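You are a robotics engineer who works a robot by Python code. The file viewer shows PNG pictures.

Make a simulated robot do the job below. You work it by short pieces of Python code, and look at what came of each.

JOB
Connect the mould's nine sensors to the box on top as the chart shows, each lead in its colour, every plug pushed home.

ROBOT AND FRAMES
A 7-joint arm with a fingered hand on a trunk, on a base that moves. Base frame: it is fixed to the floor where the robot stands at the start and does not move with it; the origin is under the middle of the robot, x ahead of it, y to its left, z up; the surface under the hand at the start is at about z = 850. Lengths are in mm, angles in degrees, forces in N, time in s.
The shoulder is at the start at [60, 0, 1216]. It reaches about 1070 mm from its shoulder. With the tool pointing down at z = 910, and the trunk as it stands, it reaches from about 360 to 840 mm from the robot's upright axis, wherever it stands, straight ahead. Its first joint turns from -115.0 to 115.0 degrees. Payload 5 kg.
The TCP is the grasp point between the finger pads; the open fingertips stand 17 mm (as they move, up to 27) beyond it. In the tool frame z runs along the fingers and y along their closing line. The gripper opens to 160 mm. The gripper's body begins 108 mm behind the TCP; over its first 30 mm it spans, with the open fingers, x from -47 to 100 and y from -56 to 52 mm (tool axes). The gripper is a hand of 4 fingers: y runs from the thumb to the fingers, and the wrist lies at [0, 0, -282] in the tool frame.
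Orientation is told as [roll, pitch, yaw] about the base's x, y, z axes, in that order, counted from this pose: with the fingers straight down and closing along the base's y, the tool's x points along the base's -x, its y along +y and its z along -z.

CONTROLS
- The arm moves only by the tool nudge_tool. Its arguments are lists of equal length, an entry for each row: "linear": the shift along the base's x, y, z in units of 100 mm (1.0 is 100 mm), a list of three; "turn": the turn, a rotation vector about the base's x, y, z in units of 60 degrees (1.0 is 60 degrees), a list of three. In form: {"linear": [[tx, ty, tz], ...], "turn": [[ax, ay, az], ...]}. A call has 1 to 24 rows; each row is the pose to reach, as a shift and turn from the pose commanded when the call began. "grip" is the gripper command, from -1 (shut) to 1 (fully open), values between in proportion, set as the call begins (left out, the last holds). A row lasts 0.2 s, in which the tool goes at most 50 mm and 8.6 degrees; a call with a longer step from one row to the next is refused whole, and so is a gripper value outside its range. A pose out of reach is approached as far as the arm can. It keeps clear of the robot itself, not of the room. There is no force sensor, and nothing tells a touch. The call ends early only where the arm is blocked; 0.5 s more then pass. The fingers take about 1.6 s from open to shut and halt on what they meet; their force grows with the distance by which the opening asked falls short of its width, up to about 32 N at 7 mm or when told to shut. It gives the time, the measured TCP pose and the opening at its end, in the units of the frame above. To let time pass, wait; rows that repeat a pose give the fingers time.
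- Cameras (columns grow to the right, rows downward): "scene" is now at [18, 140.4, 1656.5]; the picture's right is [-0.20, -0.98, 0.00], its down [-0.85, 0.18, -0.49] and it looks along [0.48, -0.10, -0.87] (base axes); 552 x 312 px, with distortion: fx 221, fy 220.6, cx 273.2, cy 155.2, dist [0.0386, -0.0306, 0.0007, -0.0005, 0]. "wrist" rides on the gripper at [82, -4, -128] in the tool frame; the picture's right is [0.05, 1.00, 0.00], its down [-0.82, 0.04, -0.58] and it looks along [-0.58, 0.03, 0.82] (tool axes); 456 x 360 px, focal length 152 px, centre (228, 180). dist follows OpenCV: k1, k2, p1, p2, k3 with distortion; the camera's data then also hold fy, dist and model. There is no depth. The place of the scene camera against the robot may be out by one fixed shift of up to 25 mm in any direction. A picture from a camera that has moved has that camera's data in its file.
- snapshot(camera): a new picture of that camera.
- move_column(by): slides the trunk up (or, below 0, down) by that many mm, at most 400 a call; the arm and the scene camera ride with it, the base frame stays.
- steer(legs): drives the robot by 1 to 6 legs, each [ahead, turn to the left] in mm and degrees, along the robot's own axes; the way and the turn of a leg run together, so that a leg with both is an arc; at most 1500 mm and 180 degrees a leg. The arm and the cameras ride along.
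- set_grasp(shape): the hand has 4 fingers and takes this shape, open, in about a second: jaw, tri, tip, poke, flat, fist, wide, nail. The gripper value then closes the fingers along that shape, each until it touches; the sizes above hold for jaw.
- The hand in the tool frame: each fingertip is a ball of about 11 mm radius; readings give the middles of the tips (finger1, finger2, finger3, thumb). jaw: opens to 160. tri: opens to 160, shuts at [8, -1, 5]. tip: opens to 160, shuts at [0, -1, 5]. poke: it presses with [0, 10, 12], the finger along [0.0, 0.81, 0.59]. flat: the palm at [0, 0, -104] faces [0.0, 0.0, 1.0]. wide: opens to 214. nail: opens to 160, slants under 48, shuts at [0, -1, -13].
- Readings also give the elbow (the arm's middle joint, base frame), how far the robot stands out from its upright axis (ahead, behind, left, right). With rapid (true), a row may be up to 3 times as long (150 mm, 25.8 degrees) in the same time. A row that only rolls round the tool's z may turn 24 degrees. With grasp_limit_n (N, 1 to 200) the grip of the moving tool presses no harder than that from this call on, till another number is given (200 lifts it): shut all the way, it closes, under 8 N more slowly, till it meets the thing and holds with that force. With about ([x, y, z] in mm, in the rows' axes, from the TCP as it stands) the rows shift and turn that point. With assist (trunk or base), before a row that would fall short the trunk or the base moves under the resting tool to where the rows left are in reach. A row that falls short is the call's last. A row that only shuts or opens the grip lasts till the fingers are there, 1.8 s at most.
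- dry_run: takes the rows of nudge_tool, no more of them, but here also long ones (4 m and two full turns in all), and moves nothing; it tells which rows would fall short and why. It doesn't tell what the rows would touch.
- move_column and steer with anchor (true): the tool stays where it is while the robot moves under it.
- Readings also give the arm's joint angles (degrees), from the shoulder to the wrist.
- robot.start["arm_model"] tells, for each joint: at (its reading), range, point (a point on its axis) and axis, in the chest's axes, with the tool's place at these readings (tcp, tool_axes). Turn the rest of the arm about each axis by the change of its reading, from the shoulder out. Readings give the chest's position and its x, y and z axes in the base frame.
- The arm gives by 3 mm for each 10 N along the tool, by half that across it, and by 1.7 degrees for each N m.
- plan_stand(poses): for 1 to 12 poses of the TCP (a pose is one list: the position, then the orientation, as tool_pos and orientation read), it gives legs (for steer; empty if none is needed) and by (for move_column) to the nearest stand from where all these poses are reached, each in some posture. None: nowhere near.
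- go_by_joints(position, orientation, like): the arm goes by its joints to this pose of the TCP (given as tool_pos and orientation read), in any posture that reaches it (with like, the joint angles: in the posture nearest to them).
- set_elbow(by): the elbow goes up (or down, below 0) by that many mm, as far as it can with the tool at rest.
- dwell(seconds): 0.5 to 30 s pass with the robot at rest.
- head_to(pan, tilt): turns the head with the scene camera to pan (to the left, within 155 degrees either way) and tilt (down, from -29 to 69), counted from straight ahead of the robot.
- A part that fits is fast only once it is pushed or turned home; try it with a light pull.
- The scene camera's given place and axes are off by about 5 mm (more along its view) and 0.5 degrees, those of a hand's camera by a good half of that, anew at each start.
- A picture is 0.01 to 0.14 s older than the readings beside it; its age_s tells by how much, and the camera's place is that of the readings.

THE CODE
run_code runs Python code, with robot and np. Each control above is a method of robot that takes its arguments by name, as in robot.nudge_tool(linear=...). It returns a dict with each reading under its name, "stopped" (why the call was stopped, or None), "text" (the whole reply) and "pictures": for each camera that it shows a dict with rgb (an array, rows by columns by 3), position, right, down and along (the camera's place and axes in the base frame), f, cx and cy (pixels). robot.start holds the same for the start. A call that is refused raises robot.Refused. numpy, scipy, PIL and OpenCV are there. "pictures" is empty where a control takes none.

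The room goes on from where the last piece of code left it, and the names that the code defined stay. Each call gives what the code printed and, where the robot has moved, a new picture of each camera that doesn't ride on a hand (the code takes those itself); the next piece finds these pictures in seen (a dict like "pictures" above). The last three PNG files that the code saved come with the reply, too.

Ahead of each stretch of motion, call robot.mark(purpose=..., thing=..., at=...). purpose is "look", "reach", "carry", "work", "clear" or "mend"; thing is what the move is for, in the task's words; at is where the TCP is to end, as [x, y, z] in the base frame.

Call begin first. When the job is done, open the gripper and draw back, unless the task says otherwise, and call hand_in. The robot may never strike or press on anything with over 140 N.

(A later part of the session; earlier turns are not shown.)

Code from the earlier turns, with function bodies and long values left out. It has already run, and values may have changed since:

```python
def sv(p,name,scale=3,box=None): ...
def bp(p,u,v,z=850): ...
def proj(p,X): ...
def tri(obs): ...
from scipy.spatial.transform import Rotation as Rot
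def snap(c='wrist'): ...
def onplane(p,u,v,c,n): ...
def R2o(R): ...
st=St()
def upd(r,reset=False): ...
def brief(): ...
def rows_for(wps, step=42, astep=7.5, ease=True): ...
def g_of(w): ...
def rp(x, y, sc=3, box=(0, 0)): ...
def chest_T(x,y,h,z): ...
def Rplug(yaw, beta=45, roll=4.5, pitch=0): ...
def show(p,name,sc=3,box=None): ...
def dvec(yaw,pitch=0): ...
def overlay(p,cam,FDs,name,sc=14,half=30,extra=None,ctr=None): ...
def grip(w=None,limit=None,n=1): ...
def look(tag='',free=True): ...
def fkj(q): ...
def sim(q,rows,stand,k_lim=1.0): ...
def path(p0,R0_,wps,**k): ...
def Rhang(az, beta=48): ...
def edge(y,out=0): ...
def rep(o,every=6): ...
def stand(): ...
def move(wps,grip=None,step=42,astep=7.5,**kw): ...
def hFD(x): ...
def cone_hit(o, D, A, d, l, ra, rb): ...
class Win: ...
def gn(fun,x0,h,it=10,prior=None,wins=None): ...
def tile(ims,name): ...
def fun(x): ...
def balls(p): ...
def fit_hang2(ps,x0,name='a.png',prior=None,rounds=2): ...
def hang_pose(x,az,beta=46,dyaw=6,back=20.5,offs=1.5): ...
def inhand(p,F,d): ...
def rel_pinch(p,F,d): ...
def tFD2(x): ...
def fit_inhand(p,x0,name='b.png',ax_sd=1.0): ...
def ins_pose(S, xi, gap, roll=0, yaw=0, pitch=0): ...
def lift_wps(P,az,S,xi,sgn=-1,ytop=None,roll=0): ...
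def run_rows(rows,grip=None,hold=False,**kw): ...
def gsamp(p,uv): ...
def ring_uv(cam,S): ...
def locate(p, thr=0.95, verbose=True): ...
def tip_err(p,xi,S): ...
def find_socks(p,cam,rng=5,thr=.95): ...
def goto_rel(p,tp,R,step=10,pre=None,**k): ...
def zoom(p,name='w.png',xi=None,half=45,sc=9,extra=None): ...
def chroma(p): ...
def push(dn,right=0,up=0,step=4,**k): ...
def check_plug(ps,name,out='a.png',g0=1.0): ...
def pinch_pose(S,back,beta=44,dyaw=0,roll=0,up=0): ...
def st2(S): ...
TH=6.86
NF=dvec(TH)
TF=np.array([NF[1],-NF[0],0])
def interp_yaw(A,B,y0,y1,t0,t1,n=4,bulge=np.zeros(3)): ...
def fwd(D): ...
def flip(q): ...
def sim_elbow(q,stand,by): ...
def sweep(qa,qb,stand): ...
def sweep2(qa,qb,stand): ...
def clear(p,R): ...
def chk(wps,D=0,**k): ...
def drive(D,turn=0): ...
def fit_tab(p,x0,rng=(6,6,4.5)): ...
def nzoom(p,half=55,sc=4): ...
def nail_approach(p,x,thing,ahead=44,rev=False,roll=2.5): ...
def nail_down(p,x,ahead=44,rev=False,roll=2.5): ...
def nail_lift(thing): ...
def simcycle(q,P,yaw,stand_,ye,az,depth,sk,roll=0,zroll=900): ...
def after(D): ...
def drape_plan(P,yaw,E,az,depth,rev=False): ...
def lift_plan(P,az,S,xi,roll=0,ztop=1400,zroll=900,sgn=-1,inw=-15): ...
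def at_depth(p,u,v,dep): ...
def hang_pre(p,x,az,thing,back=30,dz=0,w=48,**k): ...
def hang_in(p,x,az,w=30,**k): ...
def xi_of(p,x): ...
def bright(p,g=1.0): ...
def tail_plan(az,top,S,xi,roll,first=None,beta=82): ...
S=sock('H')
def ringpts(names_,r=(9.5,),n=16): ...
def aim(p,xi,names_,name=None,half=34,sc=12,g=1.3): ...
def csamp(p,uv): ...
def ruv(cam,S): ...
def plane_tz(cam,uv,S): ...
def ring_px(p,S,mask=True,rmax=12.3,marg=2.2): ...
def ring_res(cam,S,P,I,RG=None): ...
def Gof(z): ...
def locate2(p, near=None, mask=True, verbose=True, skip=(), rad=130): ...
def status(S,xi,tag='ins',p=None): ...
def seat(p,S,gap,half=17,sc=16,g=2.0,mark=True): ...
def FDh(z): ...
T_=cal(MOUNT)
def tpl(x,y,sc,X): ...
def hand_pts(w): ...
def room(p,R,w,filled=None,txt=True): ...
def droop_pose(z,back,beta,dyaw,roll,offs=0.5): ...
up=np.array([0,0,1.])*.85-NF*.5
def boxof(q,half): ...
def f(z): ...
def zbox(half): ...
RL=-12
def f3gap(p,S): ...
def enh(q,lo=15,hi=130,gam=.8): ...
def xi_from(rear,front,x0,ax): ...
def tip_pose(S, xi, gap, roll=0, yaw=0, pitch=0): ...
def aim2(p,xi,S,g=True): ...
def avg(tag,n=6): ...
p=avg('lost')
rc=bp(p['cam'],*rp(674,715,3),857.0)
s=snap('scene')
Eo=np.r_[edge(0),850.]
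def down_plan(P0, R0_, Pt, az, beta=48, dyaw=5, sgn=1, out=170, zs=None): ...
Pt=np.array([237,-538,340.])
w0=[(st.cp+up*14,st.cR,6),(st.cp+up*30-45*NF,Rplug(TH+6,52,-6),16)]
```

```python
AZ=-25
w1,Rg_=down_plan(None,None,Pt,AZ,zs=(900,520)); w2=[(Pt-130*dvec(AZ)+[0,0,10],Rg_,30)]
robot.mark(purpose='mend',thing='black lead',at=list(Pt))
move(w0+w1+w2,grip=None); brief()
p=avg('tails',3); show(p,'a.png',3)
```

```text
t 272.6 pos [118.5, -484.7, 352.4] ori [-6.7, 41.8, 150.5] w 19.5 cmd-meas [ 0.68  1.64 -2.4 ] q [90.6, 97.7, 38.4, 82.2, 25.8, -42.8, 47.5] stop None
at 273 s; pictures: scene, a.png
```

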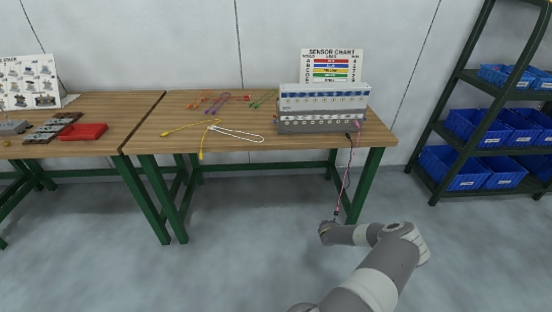

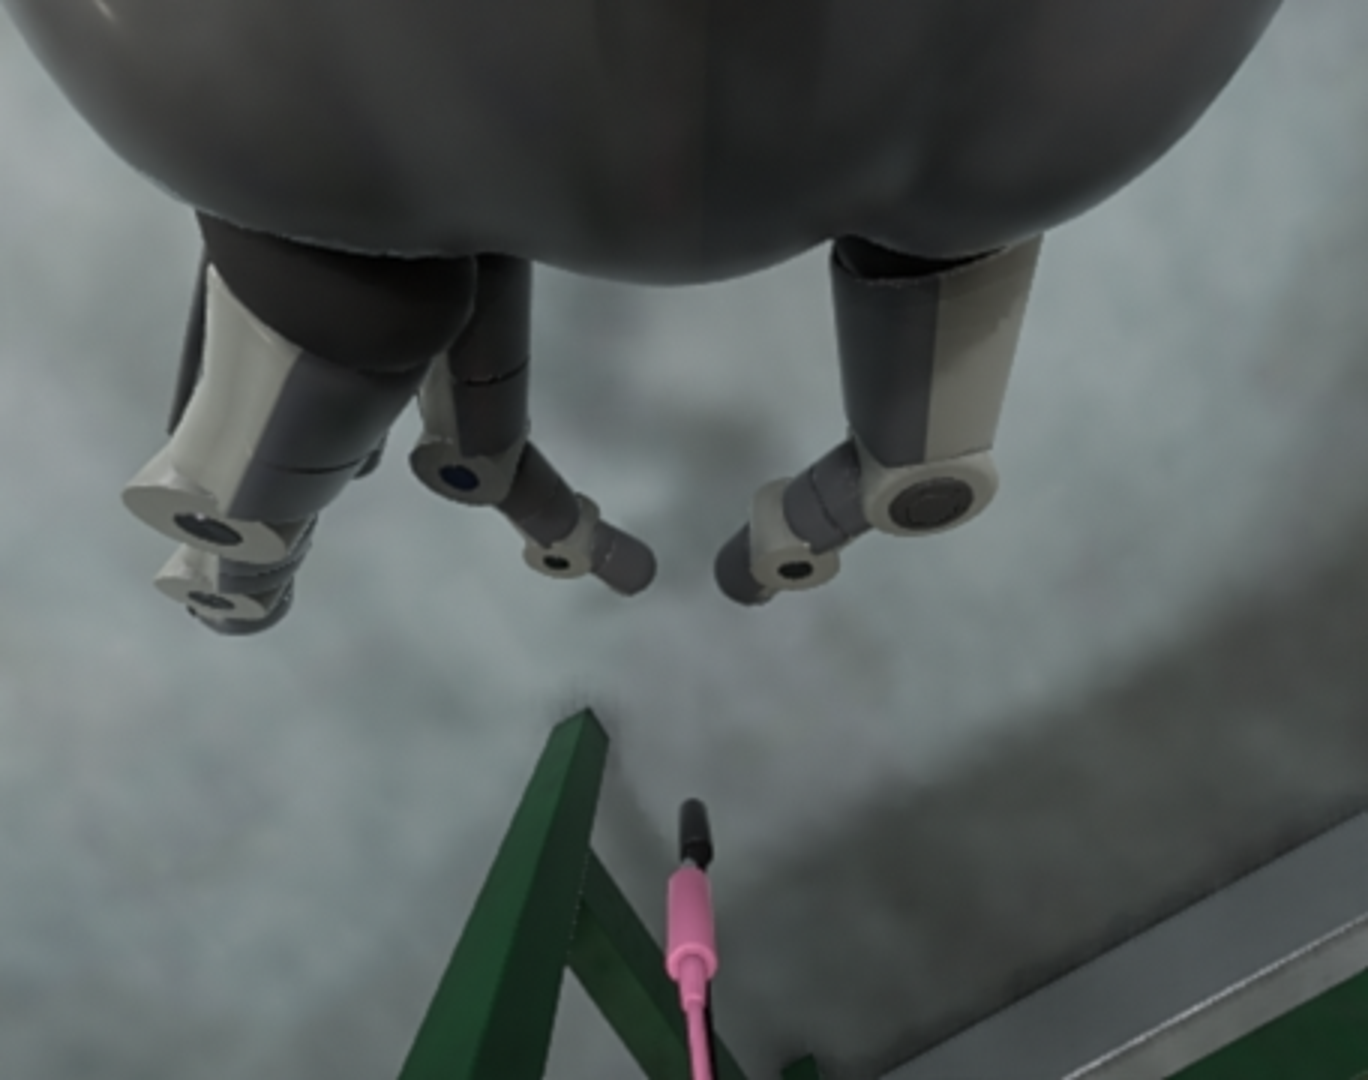

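```python
p1=p; s=snap('scene'); sv(s,'b.png',12,(315,118,380,232))
cp_=at_depth(p,*rp(691,920,3),155); xp,rms,sd=fit_hang2([p],[*cp_,0,0],'a.png',prior=(np.r_[cp_,0,0],np.array([30,30,30,5,5]))); print('pink',xp,rms)
cb=at_depth(p,*rp(695,832,3),190); xb,rms,sd=fit_hang2([p],[*cb,0,0],'c.png',prior=(np.r_[cb,0,0],np.array([30,30,30,5,5]))); print('black',xb,rms)
print(proj(s,[xp[:3],xb[:3]])*12-np.array([315,118])*12+6)
show(enh(p,5,170),'a.png',12,(200,255,265,360))
```

```text
pink [ 231.73 -529.5   370.32    0.86    1.75] 6.802050056217839
black [ 239.58 -527.38  323.65    7.65   -1.38] 6.05700098060055
[[ 238.3  1112.26]
 [ 216.28 1158.23]]
at 273 s; pictures: b.png, c.png, a.png
```

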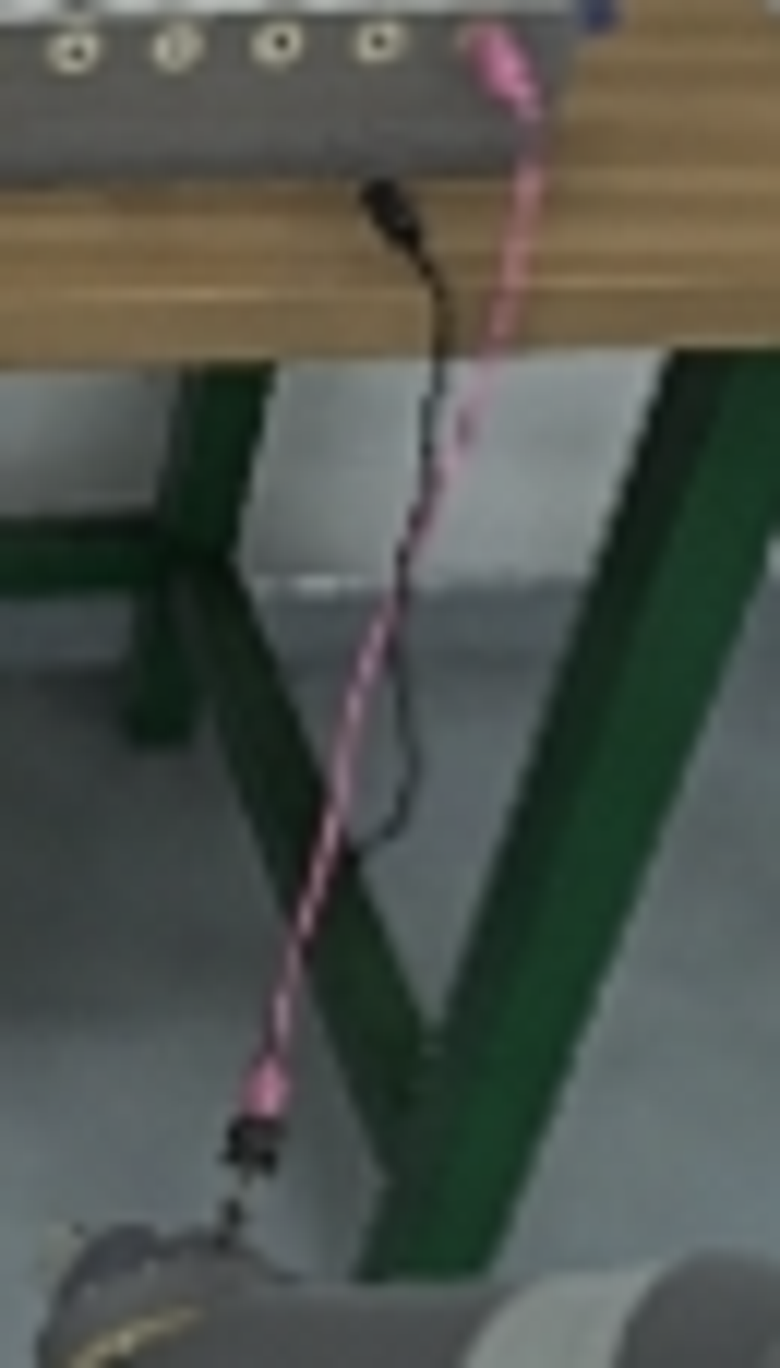

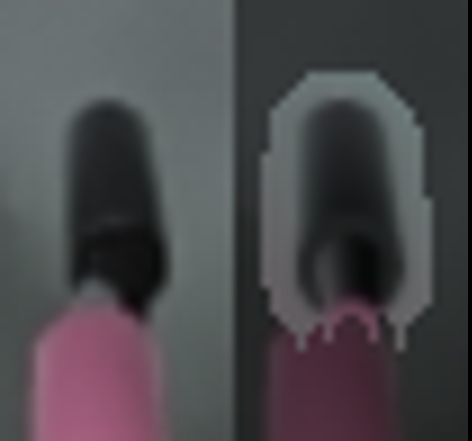

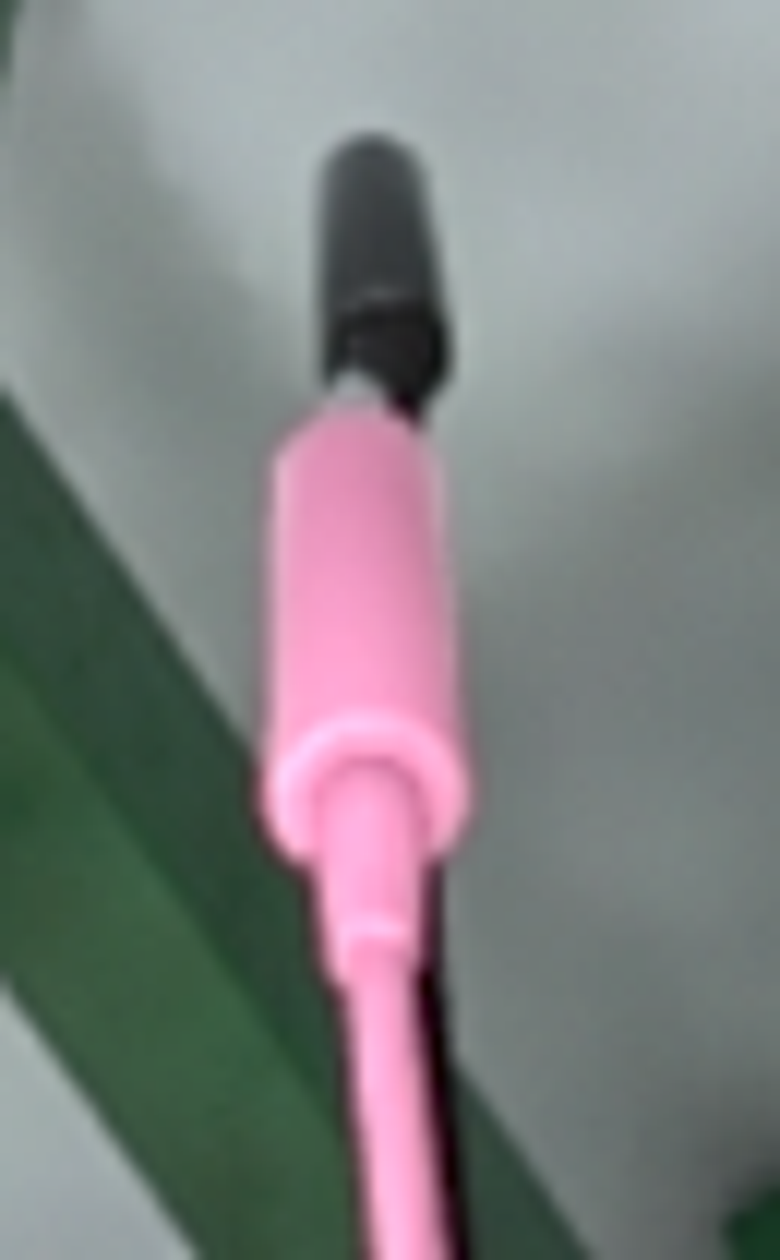

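```python
xg=np.array([238.5,-527.4,327,3,-1.]); gp,gR=hang_pose(xg,AZ-3,beta=47,dyaw=5,back=21.5,offs=1.0); off=st.cp-p1['meas']
move([(gp+off-55*dvec(AZ)+18*dvec(AZ+90)+[0,0,-4],gR)],step=16,grip=g_of(30)); brief()
p2=avg('pre',4)
show(enh(p2,5,170),'a.png',12,(180,200,265,300))
```

```text
t 274.0 pos [191.5, -485.5, 330.4] ori [6.5, 45.8, 156.4] w 29.4 cmd-meas [-0.3   0.16  1.28] q [74.8, 103.6, 36.5, 60.5, 40.2, -45.2, 40.1] stop None
at 274 s; pictures: scene, a.png
```

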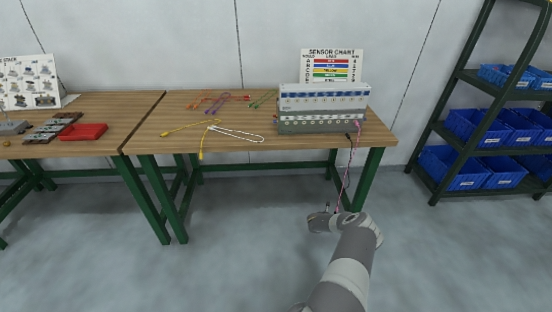

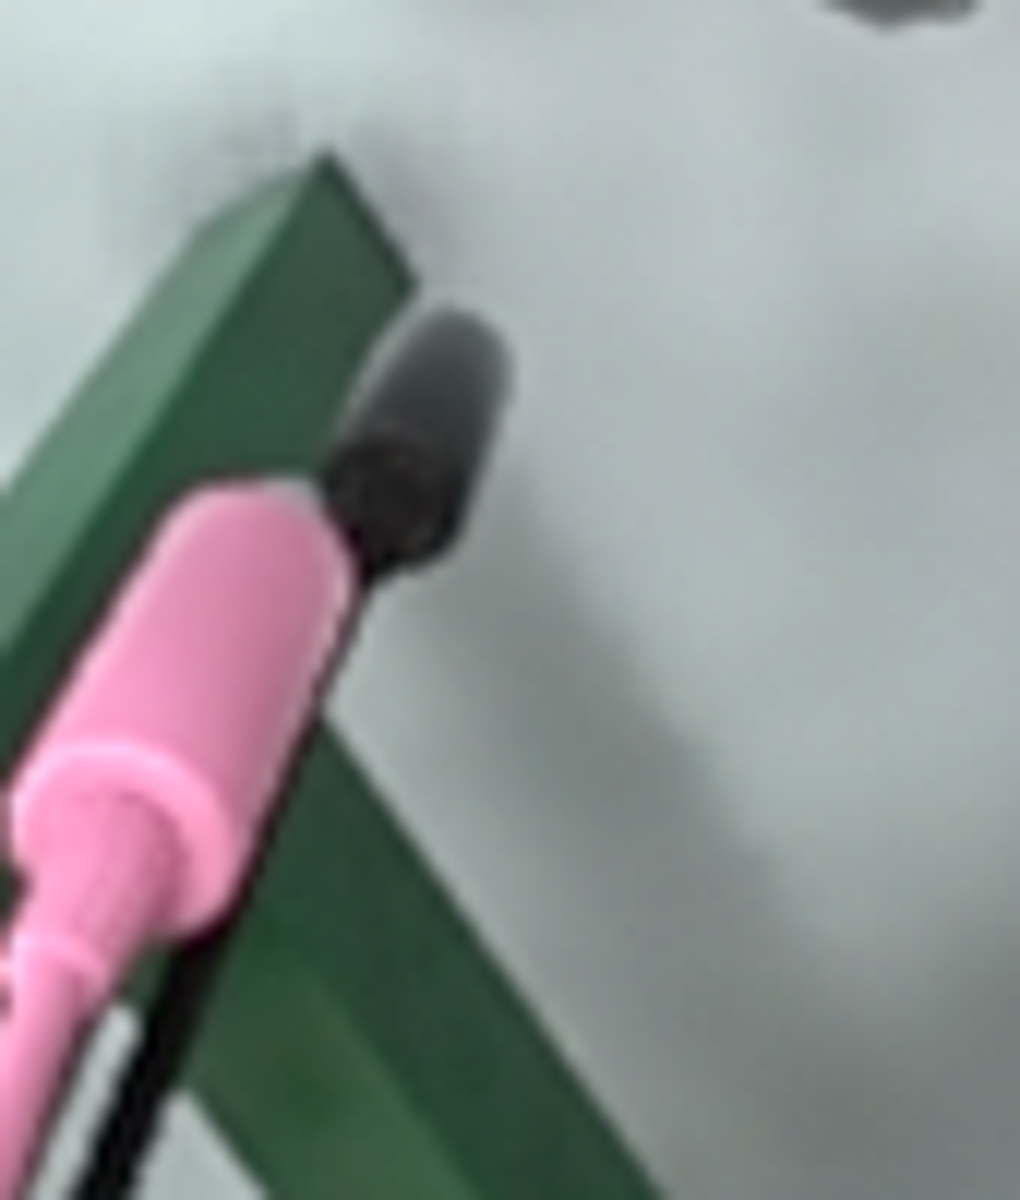

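```python
def T2(a,b): return tri([(p1['cam'],*rp(*a,12,(200,255))),(p2['cam'],*rp(*b,12,(180,200)))])
Rr,e1=T2((387,358),(393,503)); Ff,e2=T2((372,178),(447,370)); print(Rr,e1,Ff,e2,np.linalg.norm(Rr-Ff))
d=(Ff-Rr)/np.linalg.norm(Ff-Rr); x=np.r_[(Rr+Ff)/2,np.degrees(np.arctan(d[:2]/-d[2]))]; print(x)
print('pink',fit_hang2([p1,p2],xp,'c.png')[:2], fit_hang2([p2],xp,'c.png',prior=(xp,np.array([30,30,30,3,3])))[:2])
xb,rms,sd=fit_hang2([p1,p2],x,'b.png'); print('black',xb,rms)
tile([overlay(enh(q,5,170),q['cam'],[hFD(x_)],None,sc=12,half=18) for x_ in (x,xb) for q in (p1,p2)],'a.png')
```

```text
[ 240.49 -527.46  334.83] [array([ 0., -0.]), array([-0.,  0.])] [ 241.76 -527.82  307.47] [array([ 0.2, -0.5]), array([-0.3,  0.5])] 27.390897434174637
[ 241.13 -527.64  321.15    2.65   -0.75]
pink (array([ 229.81, -529.02,  371.84,    0.71,    1.2 ]), np.float64(7.953503613655414)) (array([ 229.91, -529.42,  371.81,    0.86,   -0.  ]), np.float64(8.259889064774036))
black [ 241.93 -527.78  320.56    6.55   -0.15] 7.047598294022703
at 274 s; pictures: c.png, b.png, a.png
```

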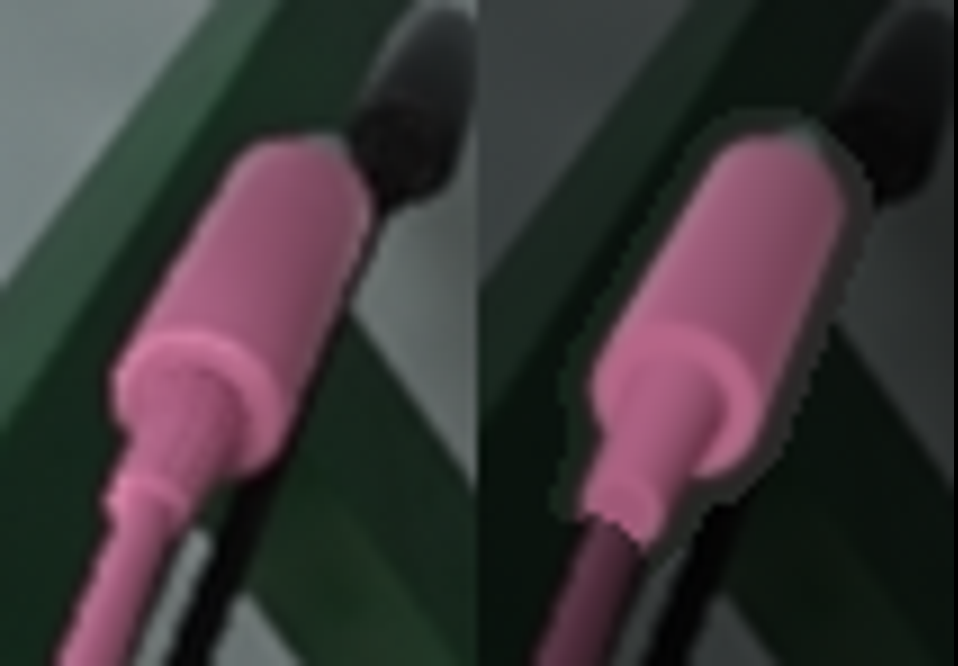

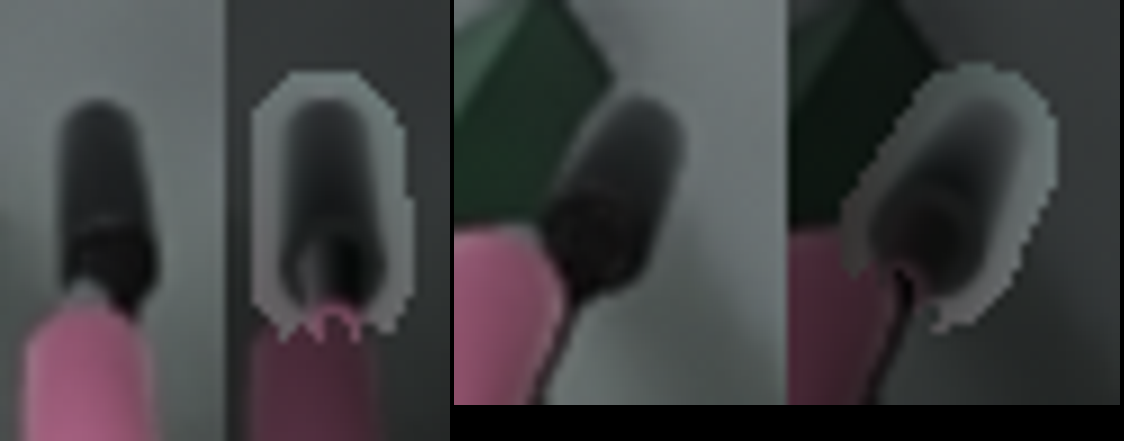

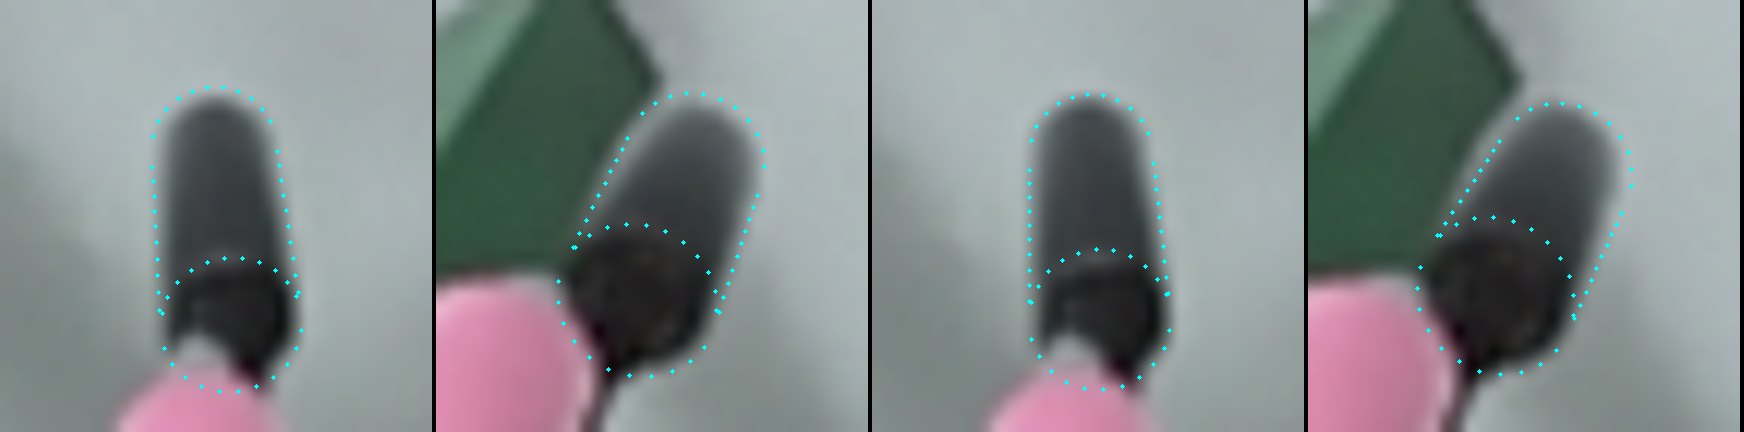

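```python
AZ=-29; xb=x
gp,gR=hang_pose(xb,AZ,beta=47.5,dyaw=5.5,back=23,offs=1.0); off=st.cp-p2['meas']
robot.mark(purpose='reach',thing='black lead',at=list(gp))
move([(gp+off-22*dvec(AZ)+[0,0,-2],gR,14),(gp+off,gR,7)]); brief()
p3=avg('in',4); print(rel_pinch(p3,*hFD(xb)),p3['tips'])
tile([zoom(enh(p3,5,170),None,xi_of(p3,xb),half=32,sc=12),zoom(enh(p3,5,170),None,None,half=32,sc=12)],'a.png')
```

```text
t 275.8 pos [235.8, -526.4, 336.3] ori [7.1, 44.9, 155.6] w 29.4 cmd-meas [ 0.38  0.65 -1.38] q [69.6, 106.7, 34.5, 42.8, 52.8, -33.6, 24.1] stop None
{'back': np.float64(25.2), 'pinch_left': np.float64(0.2), 'pinch_up': np.float64(1.9), 'beta': np.float64(47.6), 'dyaw': np.float64(5.7)} [[29.8, 124.9, -14.6], [-0.5, 26.1, 5.9], [-30.0, 124.3, -14.9], [0.1, -28.4, 4.1]]
at 276 s; pictures: scene, a.png
```

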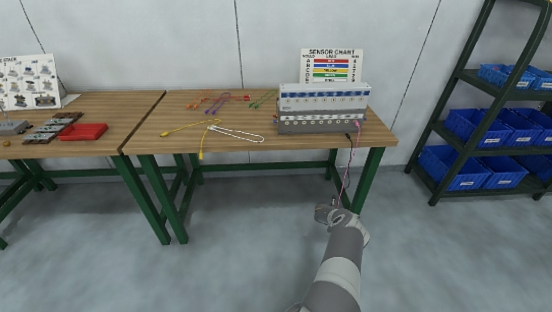

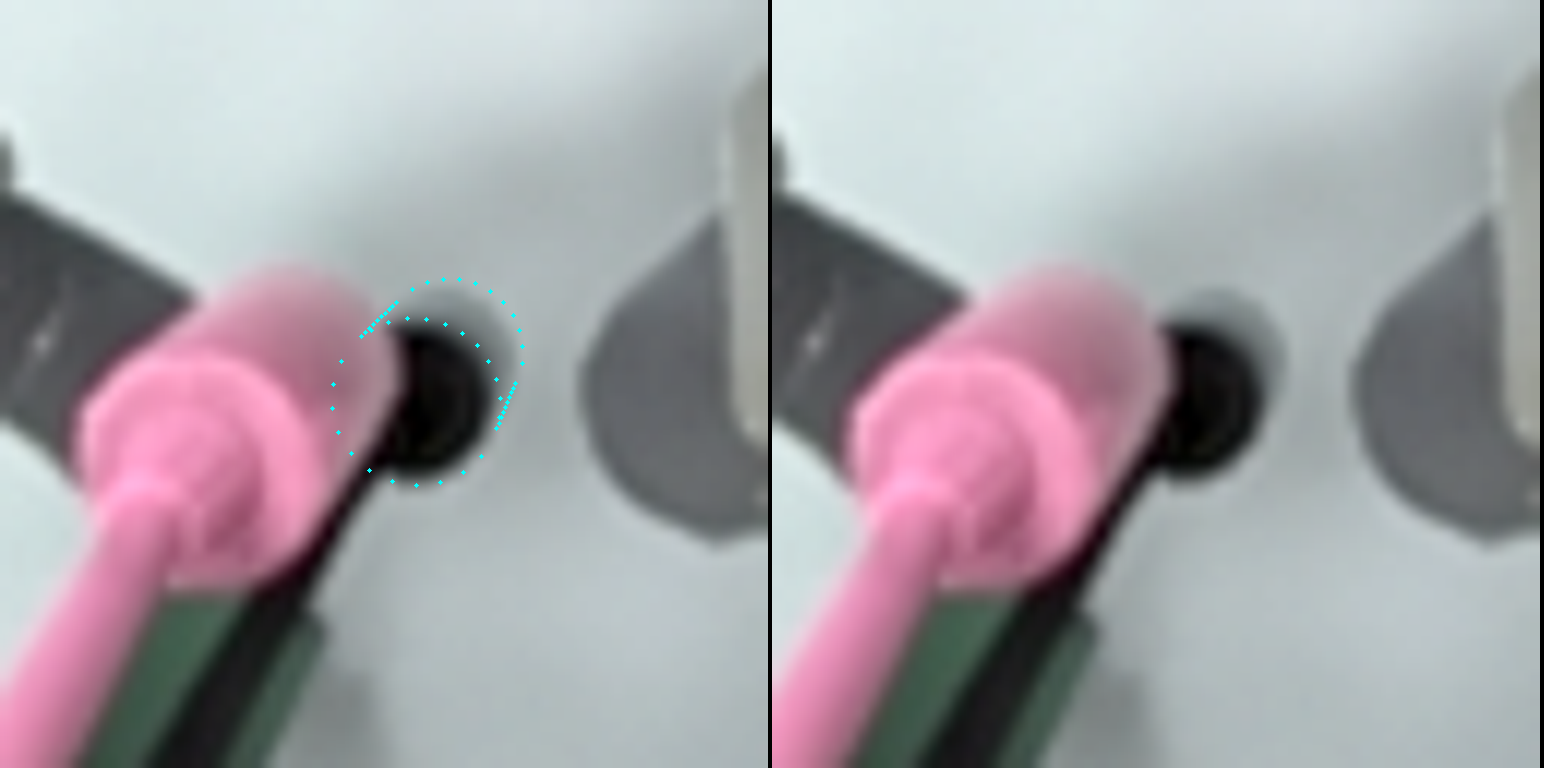

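```python
move([(st.cp+[0,0,-2.6]+.9*dvec(AZ),st.cR)])
p3=look('in'); print(rel_pinch(p3,*hFD(xb))); x0=xi_of(p3,xb); print(x0)
grip(limit=200); brief()
p4=avg('shut',4); print(p4['tips'])
tile([zoom(enh(p3,5,170),None,x0,half=20,sc=14),zoom(enh(p4,5,170),None,x0,half=20,sc=14),zoom(enh(p4,5,170),None,None,half=20,sc=14)],'a.png')
```

```text
{'back': np.float64(22.5), 'pinch_left': np.float64(-0.0), 'pinch_up': np.float64(0.2), 'beta': np.float64(47.6), 'dyaw': np.float64(5.7)}
[-1.53 -1.35  7.49 47.58  5.71]
t 277.6 pos [236.9, -525.6, 333.0] ori [7.1, 44.9, 155.6] w 11.0 cmd-meas [ 0.07 -0.59 -0.68] q [69.2, 107.2, 34.4, 41.7, 53.2, -33.2, 23.5] stop None
[[29.9, 120.1, -10.5], [0.2, 15.4, 4.2], [-29.9, 120.4, -11.1], [-0.1, -17.4, 3.9]]
at 278 s; pictures: scene, a.png
```

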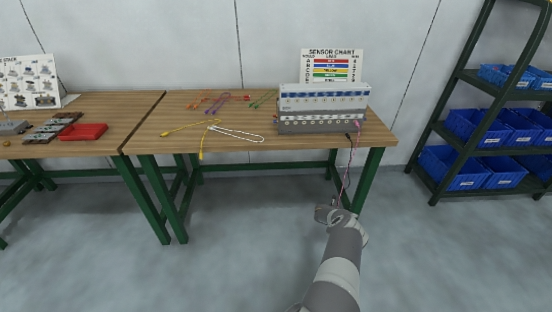

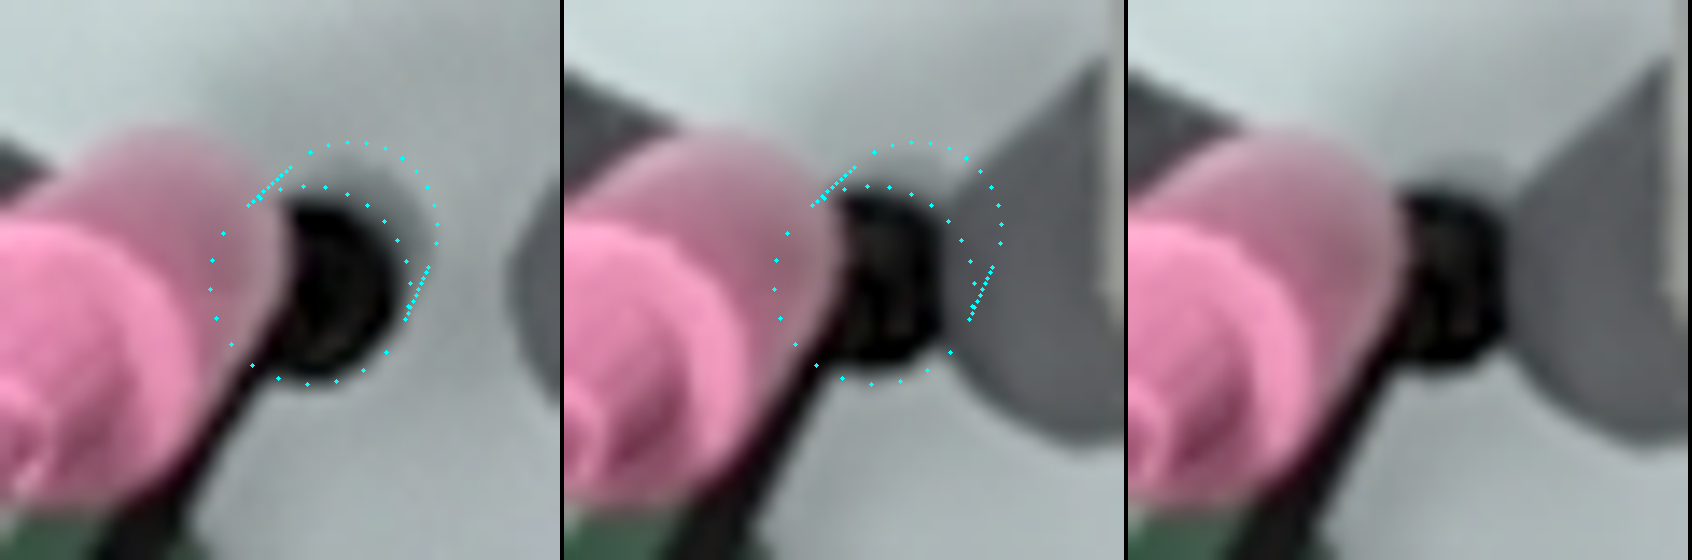

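```python
robot.mark(purpose='carry',thing='black lead',at=list(ins_pose(S,x0,35,RL)[0]))
def up_plan(P,R,az,S,xi,roll,side=70,out=160,sgn=-1,z0=560,z1=900,gap=32):
    # roll over on the way up, in front of the socket, and come in from the left
    zt=R[:,2]; A=S-(84+out)*NF-side*TF; w=[]
    for s in (0,.33,.66,1):
        Q=A.copy(); Q[2]=z0+(z1-z0)*s; w.append((Q,Rot.from_rotvec(zt*np.radians(sgn*180*s)).as_matrix()@R))
    p1,R1=ins_pose(S,xi,90,roll); w.append((p1-25*TF+[0,0,15],R1,30)); w.append((*ins_pose(S,xi,gap,roll),20))
    return w
wa=[(st.cp+75*dvec(125)+[0,0,25],st.cR,16)]
for out,z0,z1 in ((90,480,900),(120,480,900),(120,560,930),(90,560,930)):
    w=wa+up_plan(st.cp,st.cR,AZ,S,x0,-12,out=out,z0=z0,z1=z1); chk(w)
move(wa,hold=True); brief()
p5=avg('held',5); print(p5['tips'])
tile([zoom(enh(p5,5,170),None,x0,half=18,sc=18),zoom(enh(p5,5,170),None,None,half=18,sc=18)],'a.png')
```

```text
44 rows maxerr 241  min|q6| 32  maxstep 42  q4max 110 q1 66..112 q5 46..110 q7 -172..48 end [ 104.   89.  110.   86.   90.  -76. -172.] clear mould 40 table -13
44 rows maxerr 241  min|q6| 28  maxstep 42  q4max 115 q1 64..112 q5 46..109 q7 -172..52 end [ 104.   89.  110.   86.   90.  -76. -172.] clear mould 40 table 7
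46 rows maxerr 241  min|q6| 35  maxstep 46  q4max 115 q1 70..112 q5 46..112 q7 -172..49 end [ 104.   90.  110.   86.   90.  -76. -172.] clear mould 40 table 13
46 rows maxerr 241  min|q6| 36  maxstep 45  q4max 110 q1 70..112 q5 46..112 q7 -172..45 end [ 104.   89.  110.   86.   90.  -76. -172.] clear mould 40 table -13
t 279.2 pos [192.4, -465.1, 356.6] ori [7.0, 45.0, 155.5] w 11.4 cmd-meas [1.55 0.35 0.72] q [73.6, 99.9, 37.3, 65.4, 46.5, -49.9, 39.8] stop None
[[30.1, 95.9, 5.2], [0.2, 15.4, 4.2], [-29.5, 93.7, 5.2], [-0.1, -16.7, 3.8]]
at 280 s; pictures: scene, a.png
```

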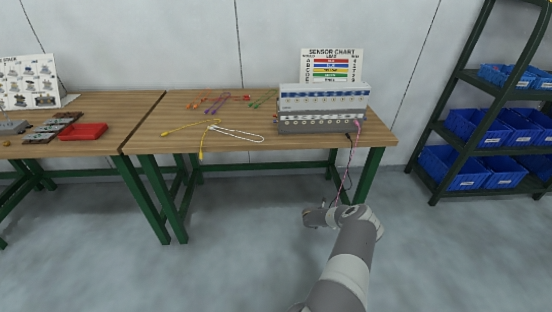

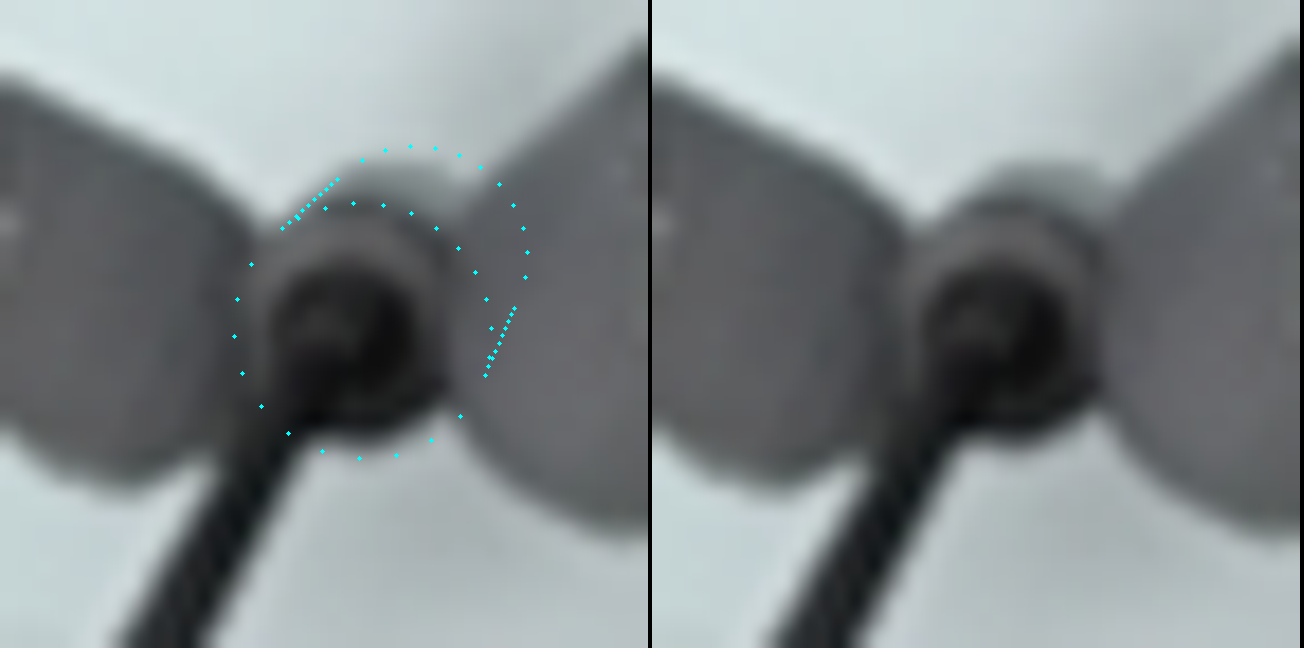

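```python
def xi_shift(x0,dr,df,sc):
    # shifts of the rear and front centres as read in the rotated, enlarged picture
    F,d=tFD2(x0); r=proj(T_,F-28*d)[0]-np.array(dr)/sc; f=proj(T_,F)[0]-np.array(df)/sc
    return xi_from(r,f,x0,0)
xi=xi_shift(x0,(-13,-9),(-10,1),18); print(xi)
print(room(*ins_pose(S,xi,.6,-12),10))
def jpath(qa,qb,n=21,sd_=None):
    c,Rc=chest_T(*(sd_ or stand())); out=[]
    for s in np.linspace(0,1,n):
        p_,R_,_,ps=fkj(np.array(qa)+(np.array(qb)-np.array(qa))*s); out.append((c+Rc@p_,Rc@R_))
    return out
def jrep(qa,qb,w=10,sd_=None):
    J=jpath(qa,qb,sd_=sd_); P=np.array([j[0] for j in J]); rm=[room(*j,w,txt=False) for j in J]
    d=P[-1]-P[0]; t=np.clip((P-P[0])@d/(d@d),0,1); dev=np.linalg.norm(P-P[0]-t[:,None]*d,axis=1).max()
    return 'dev %.0f face %.0f table %.0f len %.0f'%(dev,min(r['face'][0] for r in rm),min(r['table'][0] for r in rm),np.linalg.norm(np.diff(P,axis=0),axis=1).sum()),np.c_[(S-P)@NF,(P-S)@TF,P[:,2]][::2].round(0).T
for wb in ([],[(S-290*NF-70*TF+[0,0,-330],st.cR)]):
  qa=sim(st.r['joint angles'],rows_for(wb),stand())[-1][0] if wb else np.array(st.r['joint angles'])
  for outb in (130,190):
    pb,Rb=ins_pose(S,xi,outb,-12); pb=pb-40*TF+[0,0,40]
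    qb=sim([60,30,-3,90,23,31,-158],[(pb,Rb)]*8,stand())[-1][0]; r_=jrep(qa,qb); print(qa.round(0),qb.round(0),r_[0]); print(r_[1])
```

```text
[-1.81 -0.62  7.34 48.77  5.91]
face 5.0 f3; table 13.1 f1; plug 4.6 thumbK; cord 4.8 thumbK;
[ 74. 100.  37.  65.  46. -50.  40.] [  81.   20.   20.  101.   34.   22. -170.] dev 108 face -12 table -16 len 651
[[117.  80.  54.  38.  32.  35.  46.  65.  90. 121. 157.]
 [-43. -32. -23. -17. -13. -11. -12. -15. -21. -29. -41.]
 [357. 423. 491. 558. 624. 688. 749. 807. 861. 912. 958.]]
[ 74. 100.  37.  65.  46. -50.  40.] [ 106.   16.   42.  110.   33.   20. -172.] dev 139 face -10 table -13 len 693
[[117.  81.  57.  46.  46.  57.  77. 105. 138. 176. 217.]
 [-43. -20.  -1.  13.  21.  23.  19.   9.  -4. -22. -41.]
 [357. 435. 515. 595. 671. 742. 805. 859. 903. 935. 958.]]
[ 95.  66.  44. 124.  53. -71.  57.] [  81.   20.   20.  101.   34.   22. -170.] dev 64 face 85 table 3 len 425
[[290. 272. 253. 233. 215. 197. 182. 169. 161. 156. 157.]
 [-70. -54. -41. -29. -20. -14. -11. -13. -18. -27. -41.]
 [584. 599. 619. 645. 676. 713. 754. 800. 850. 903. 958.]]
[ 95.  66.  44. 124.  53. -71.  57.] [ 106.   16.   42.  110.   33.   20. -172.] dev 60 face 126 table 43 len 406
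[[290. 272. 254. 239. 226. 216. 210. 206. 206. 210. 217.]
 [-70. -52. -37. -25. -17. -11. -10. -12. -17. -27. -41.]
 [584. 611. 642. 676. 713. 753. 793. 835. 876. 918. 958.]]
at 280 s; pictures: none, as the robot has not moved
```

```python
wb=[(S-290*NF-65*TF+[0,0,-345],st.cR,40)]
qa=sim(st.r['joint angles'],rows_for(wb),stand())[-1][0]
pb=S-205*NF-45*TF+[0,0,50]; Rb=Rplug(-6,48,-5)
qb=sim([55,22,0,105,10,25,-145],[(pb,Rb)]*8,stand())[-1][0]; r_=jrep(qa,qb); print(qa.round(0),qb.round(0),r_[0]); print(r_[1])
p1_,R1=ins_pose(S,xi,85,RL); wc=[(p1_-15*TF+[0,0,14],R1,30),(*ins_pose(S,xi,32,RL),20)]
o=sim(qb,path(pb,Rb,wc),stand()); print(rep(o))
def by_joints(p,R,like):
    r=robot.go_by_joints(position=[float(v) for v in p],orientation=[float(v) for v in R2o(R)],like=[float(v) for v in like]); upd(r); st.cp,st.cR=np.array(p,float),R.copy(); st.bad=bool(r['stopped']); return r
if int(r_[0].split()[5])>15 and max(e[1] for e in o)<3:
    move(wb,hold=True); by_joints(pb,Rb,qb); brief()
    p6=avg('held',3); show(p6,'a.png',2); tile([zoom(enh(p6,5,170),None,xi,half=18,sc=18),zoom(enh(p6,5,170),None,None,half=18,sc=18)],'b.png')
```

```text
[ 95.  68.  43. 123.  51. -71.  57.] [  65.   11.    3.  111.   29.   14. -139.] dev 57 face 112 table 30 len 427
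[[290. 277. 262. 248. 233. 220. 209. 201. 197. 198. 205.]
 [-65. -53. -41. -30. -22. -17. -15. -17. -23. -32. -45.]
 [569. 585. 606. 634. 668. 708. 752. 801. 854. 908. 964.]]
maxerr 0  min|q6| 15  maxstep 7  q4max 107 q1 71..80 q5 25..34 q7 -165..-149 end [  72.   37.   13.   80.   25.   25. -162.]
t 293.5 pos [107.4, -473.6, 962.7] ori [-7.5, -47.5, -0.5] w 11.4 cmd-meas [-0.67  0.45  1.6 ] q [65.4, 11.5, 3.6, 110.4, 26.9, 13.9, -136.7] stop None
at 294 s; pictures: scene, a.png, b.png
```

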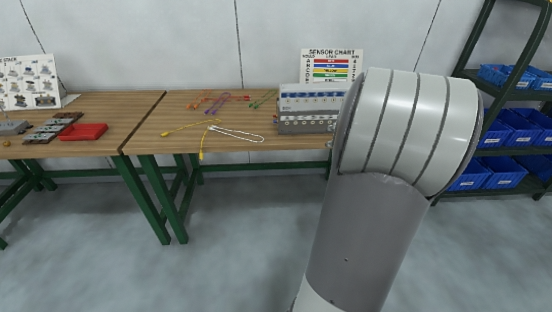

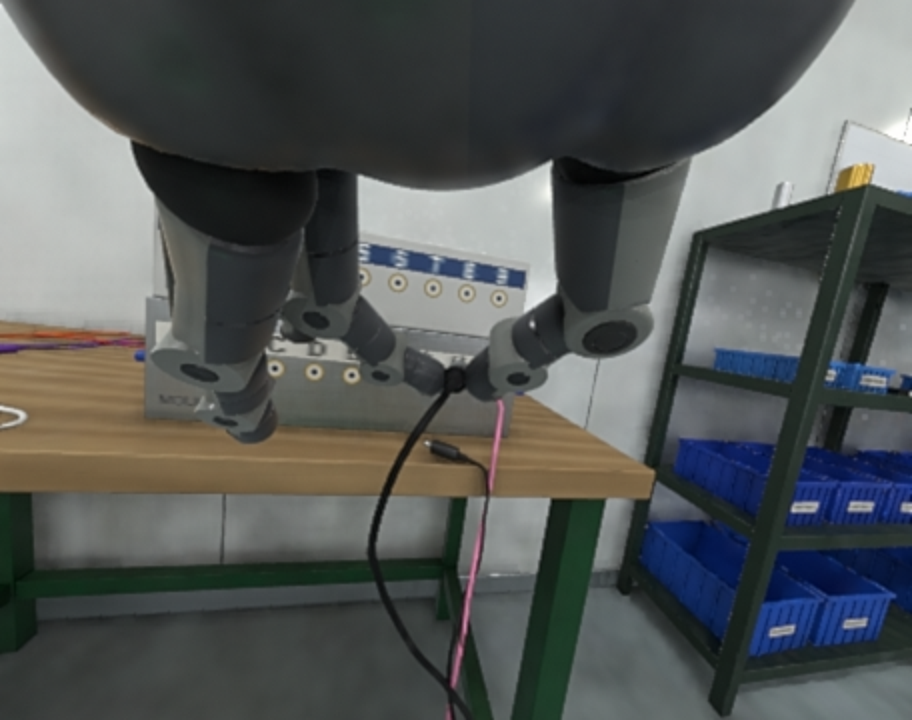

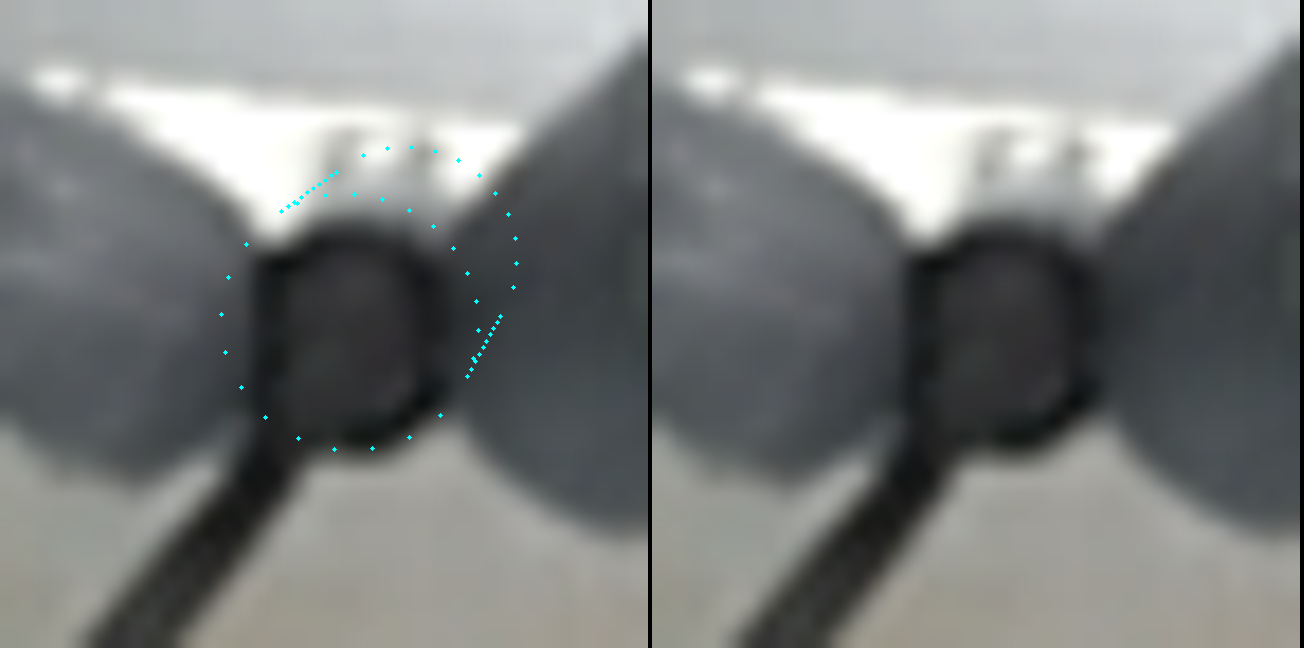

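```python
xi=xi_shift(xi,(3,15),(0,19),18); print(xi)
p1_,R1=ins_pose(S,xi,85,RL); wc=[(p1_-15*TF+[0,0,14],R1,30),(*ins_pose(S,xi,32,RL),20)]; chk(wc)
move(wc,hold=True)
p=status(S,xi,p=avg('preH',5)); print('f3',f3gap(p,S))
tile([zoom(enh(p,5,170),None,xi,half=18,sc=18),zoom(enh(p,5,170),None,None,half=18,sc=18)],'b.png'); show(p,'a.png',2)
```

```text
[-1.06 -0.78  7.97 49.66  5.6 ]
7 rows maxerr 0  min|q6| 14  maxstep 7  q4max 107 q1 73..83 q5 25..33 q7 -165..-149 end [  75.   37.   16.   81.   25.   23. -162.] clear mould 40 table 21
rings 7(0.1,-0.0|0.8) 8(-0.0,-0.0|1.0) A(-0.0,0.0|1.0) corr [-0.29 -0.1   0.3 ] sd [0.53 0.17 0.33]
{'gap': 31.9, 'tip_right': -0.65, 'tip_up': 3.06, 'yaw': 0.1, 'pitch': 0.2} lag n,t,z [-0.1  0.6 -2.9] w 11.4 [0.2, 15.4, 4.2] [-0.1, -16.7, 3.8] dR [-0.04 -0.19  0.12]
f3 45.1
at 296 s; pictures: scene, b.png, a.png
```

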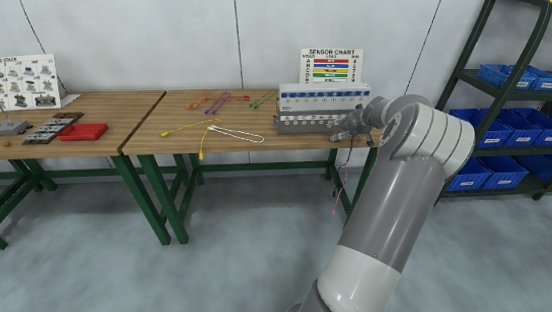

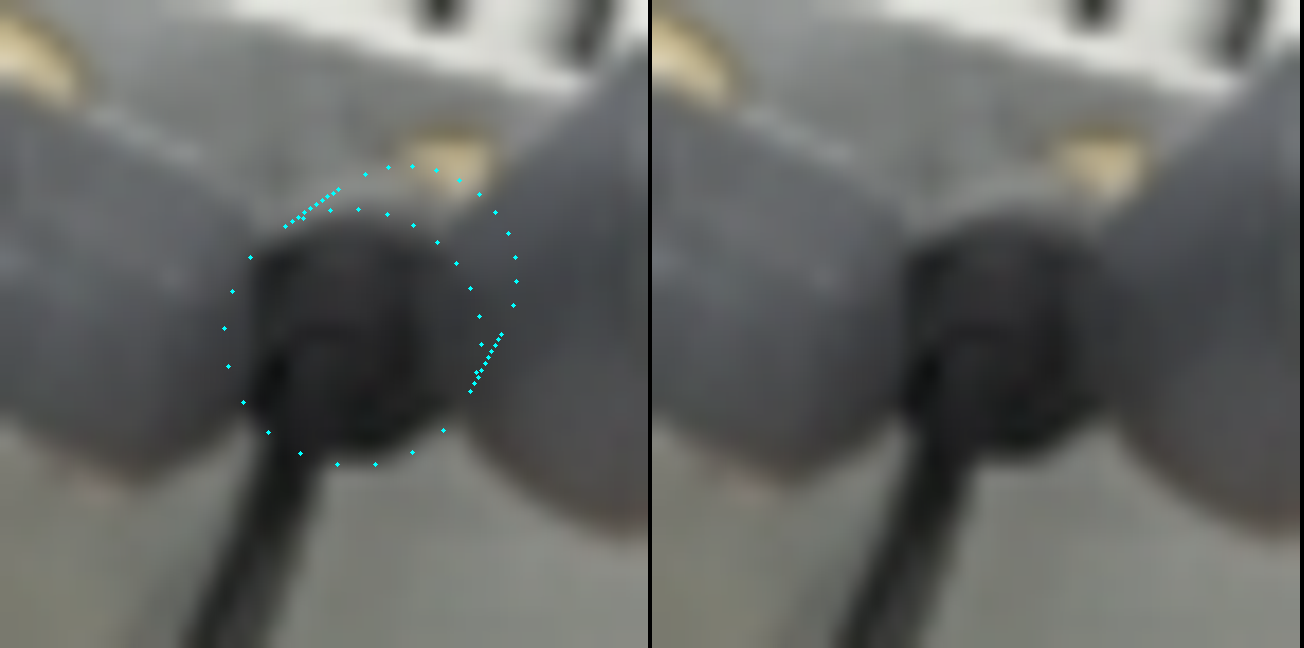

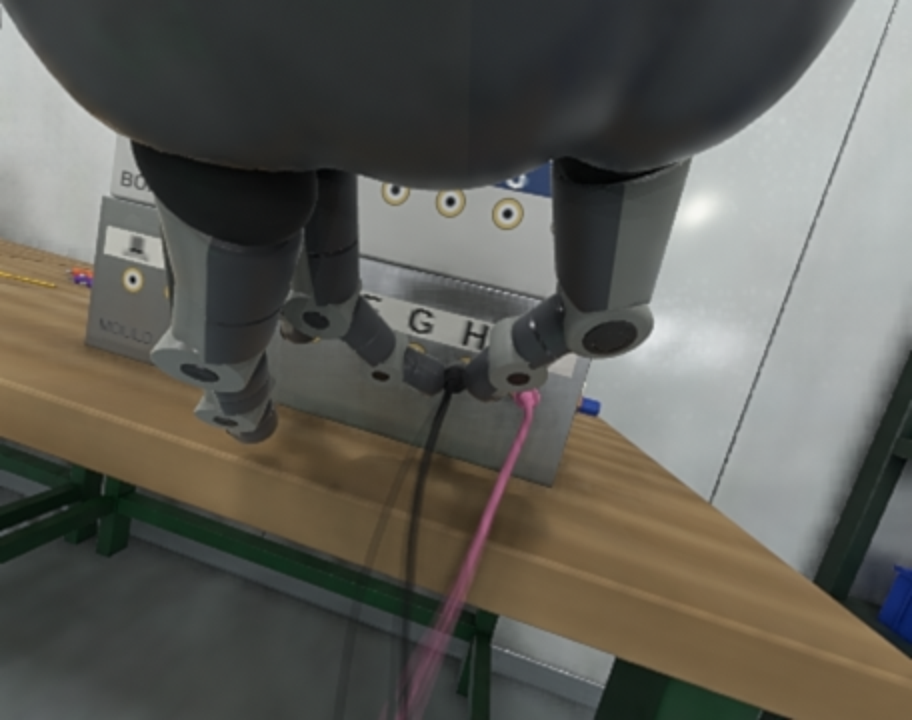

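```python
robot.mark(purpose='work',thing='black lead',at=list(ins_pose(S,xi,.6,RL)[0]))
tp,R=ins_pose(S,xi,14.5,RL); dR=R@p['eR'].T; tgt=st.cp+tp-p['ep']
move([(tgt-9*NF,dR@st.cR,6),(tgt,dR@st.cR,5)],hold=True)
p=status(S,xi,p=avg('ins',3)); print('f3',f3gap(p,S)); tile([aim2(p,xi,S)],'a.png')
```

```text
rings 8(-0.0,-0.1|0.8) A(-0.0,-0.0|1.0) B(0.0,0.0|1.0) corr [-0.82  0.16  0.13] sd [0.51 0.28 0.33]
{'gap': 13.9, 'tip_right': 0.47, 'tip_up': -1.63, 'yaw': -0.3, 'pitch': -0.2} lag n,t,z [-0.7  0.3 -1.4] w 11.4 [0.2, 15.4, 4.2] [-0.1, -16.7, 3.8] dR [-0.05  0.02 -0.14]
f3 26.5
at 298 s; pictures: scene, a.png
```

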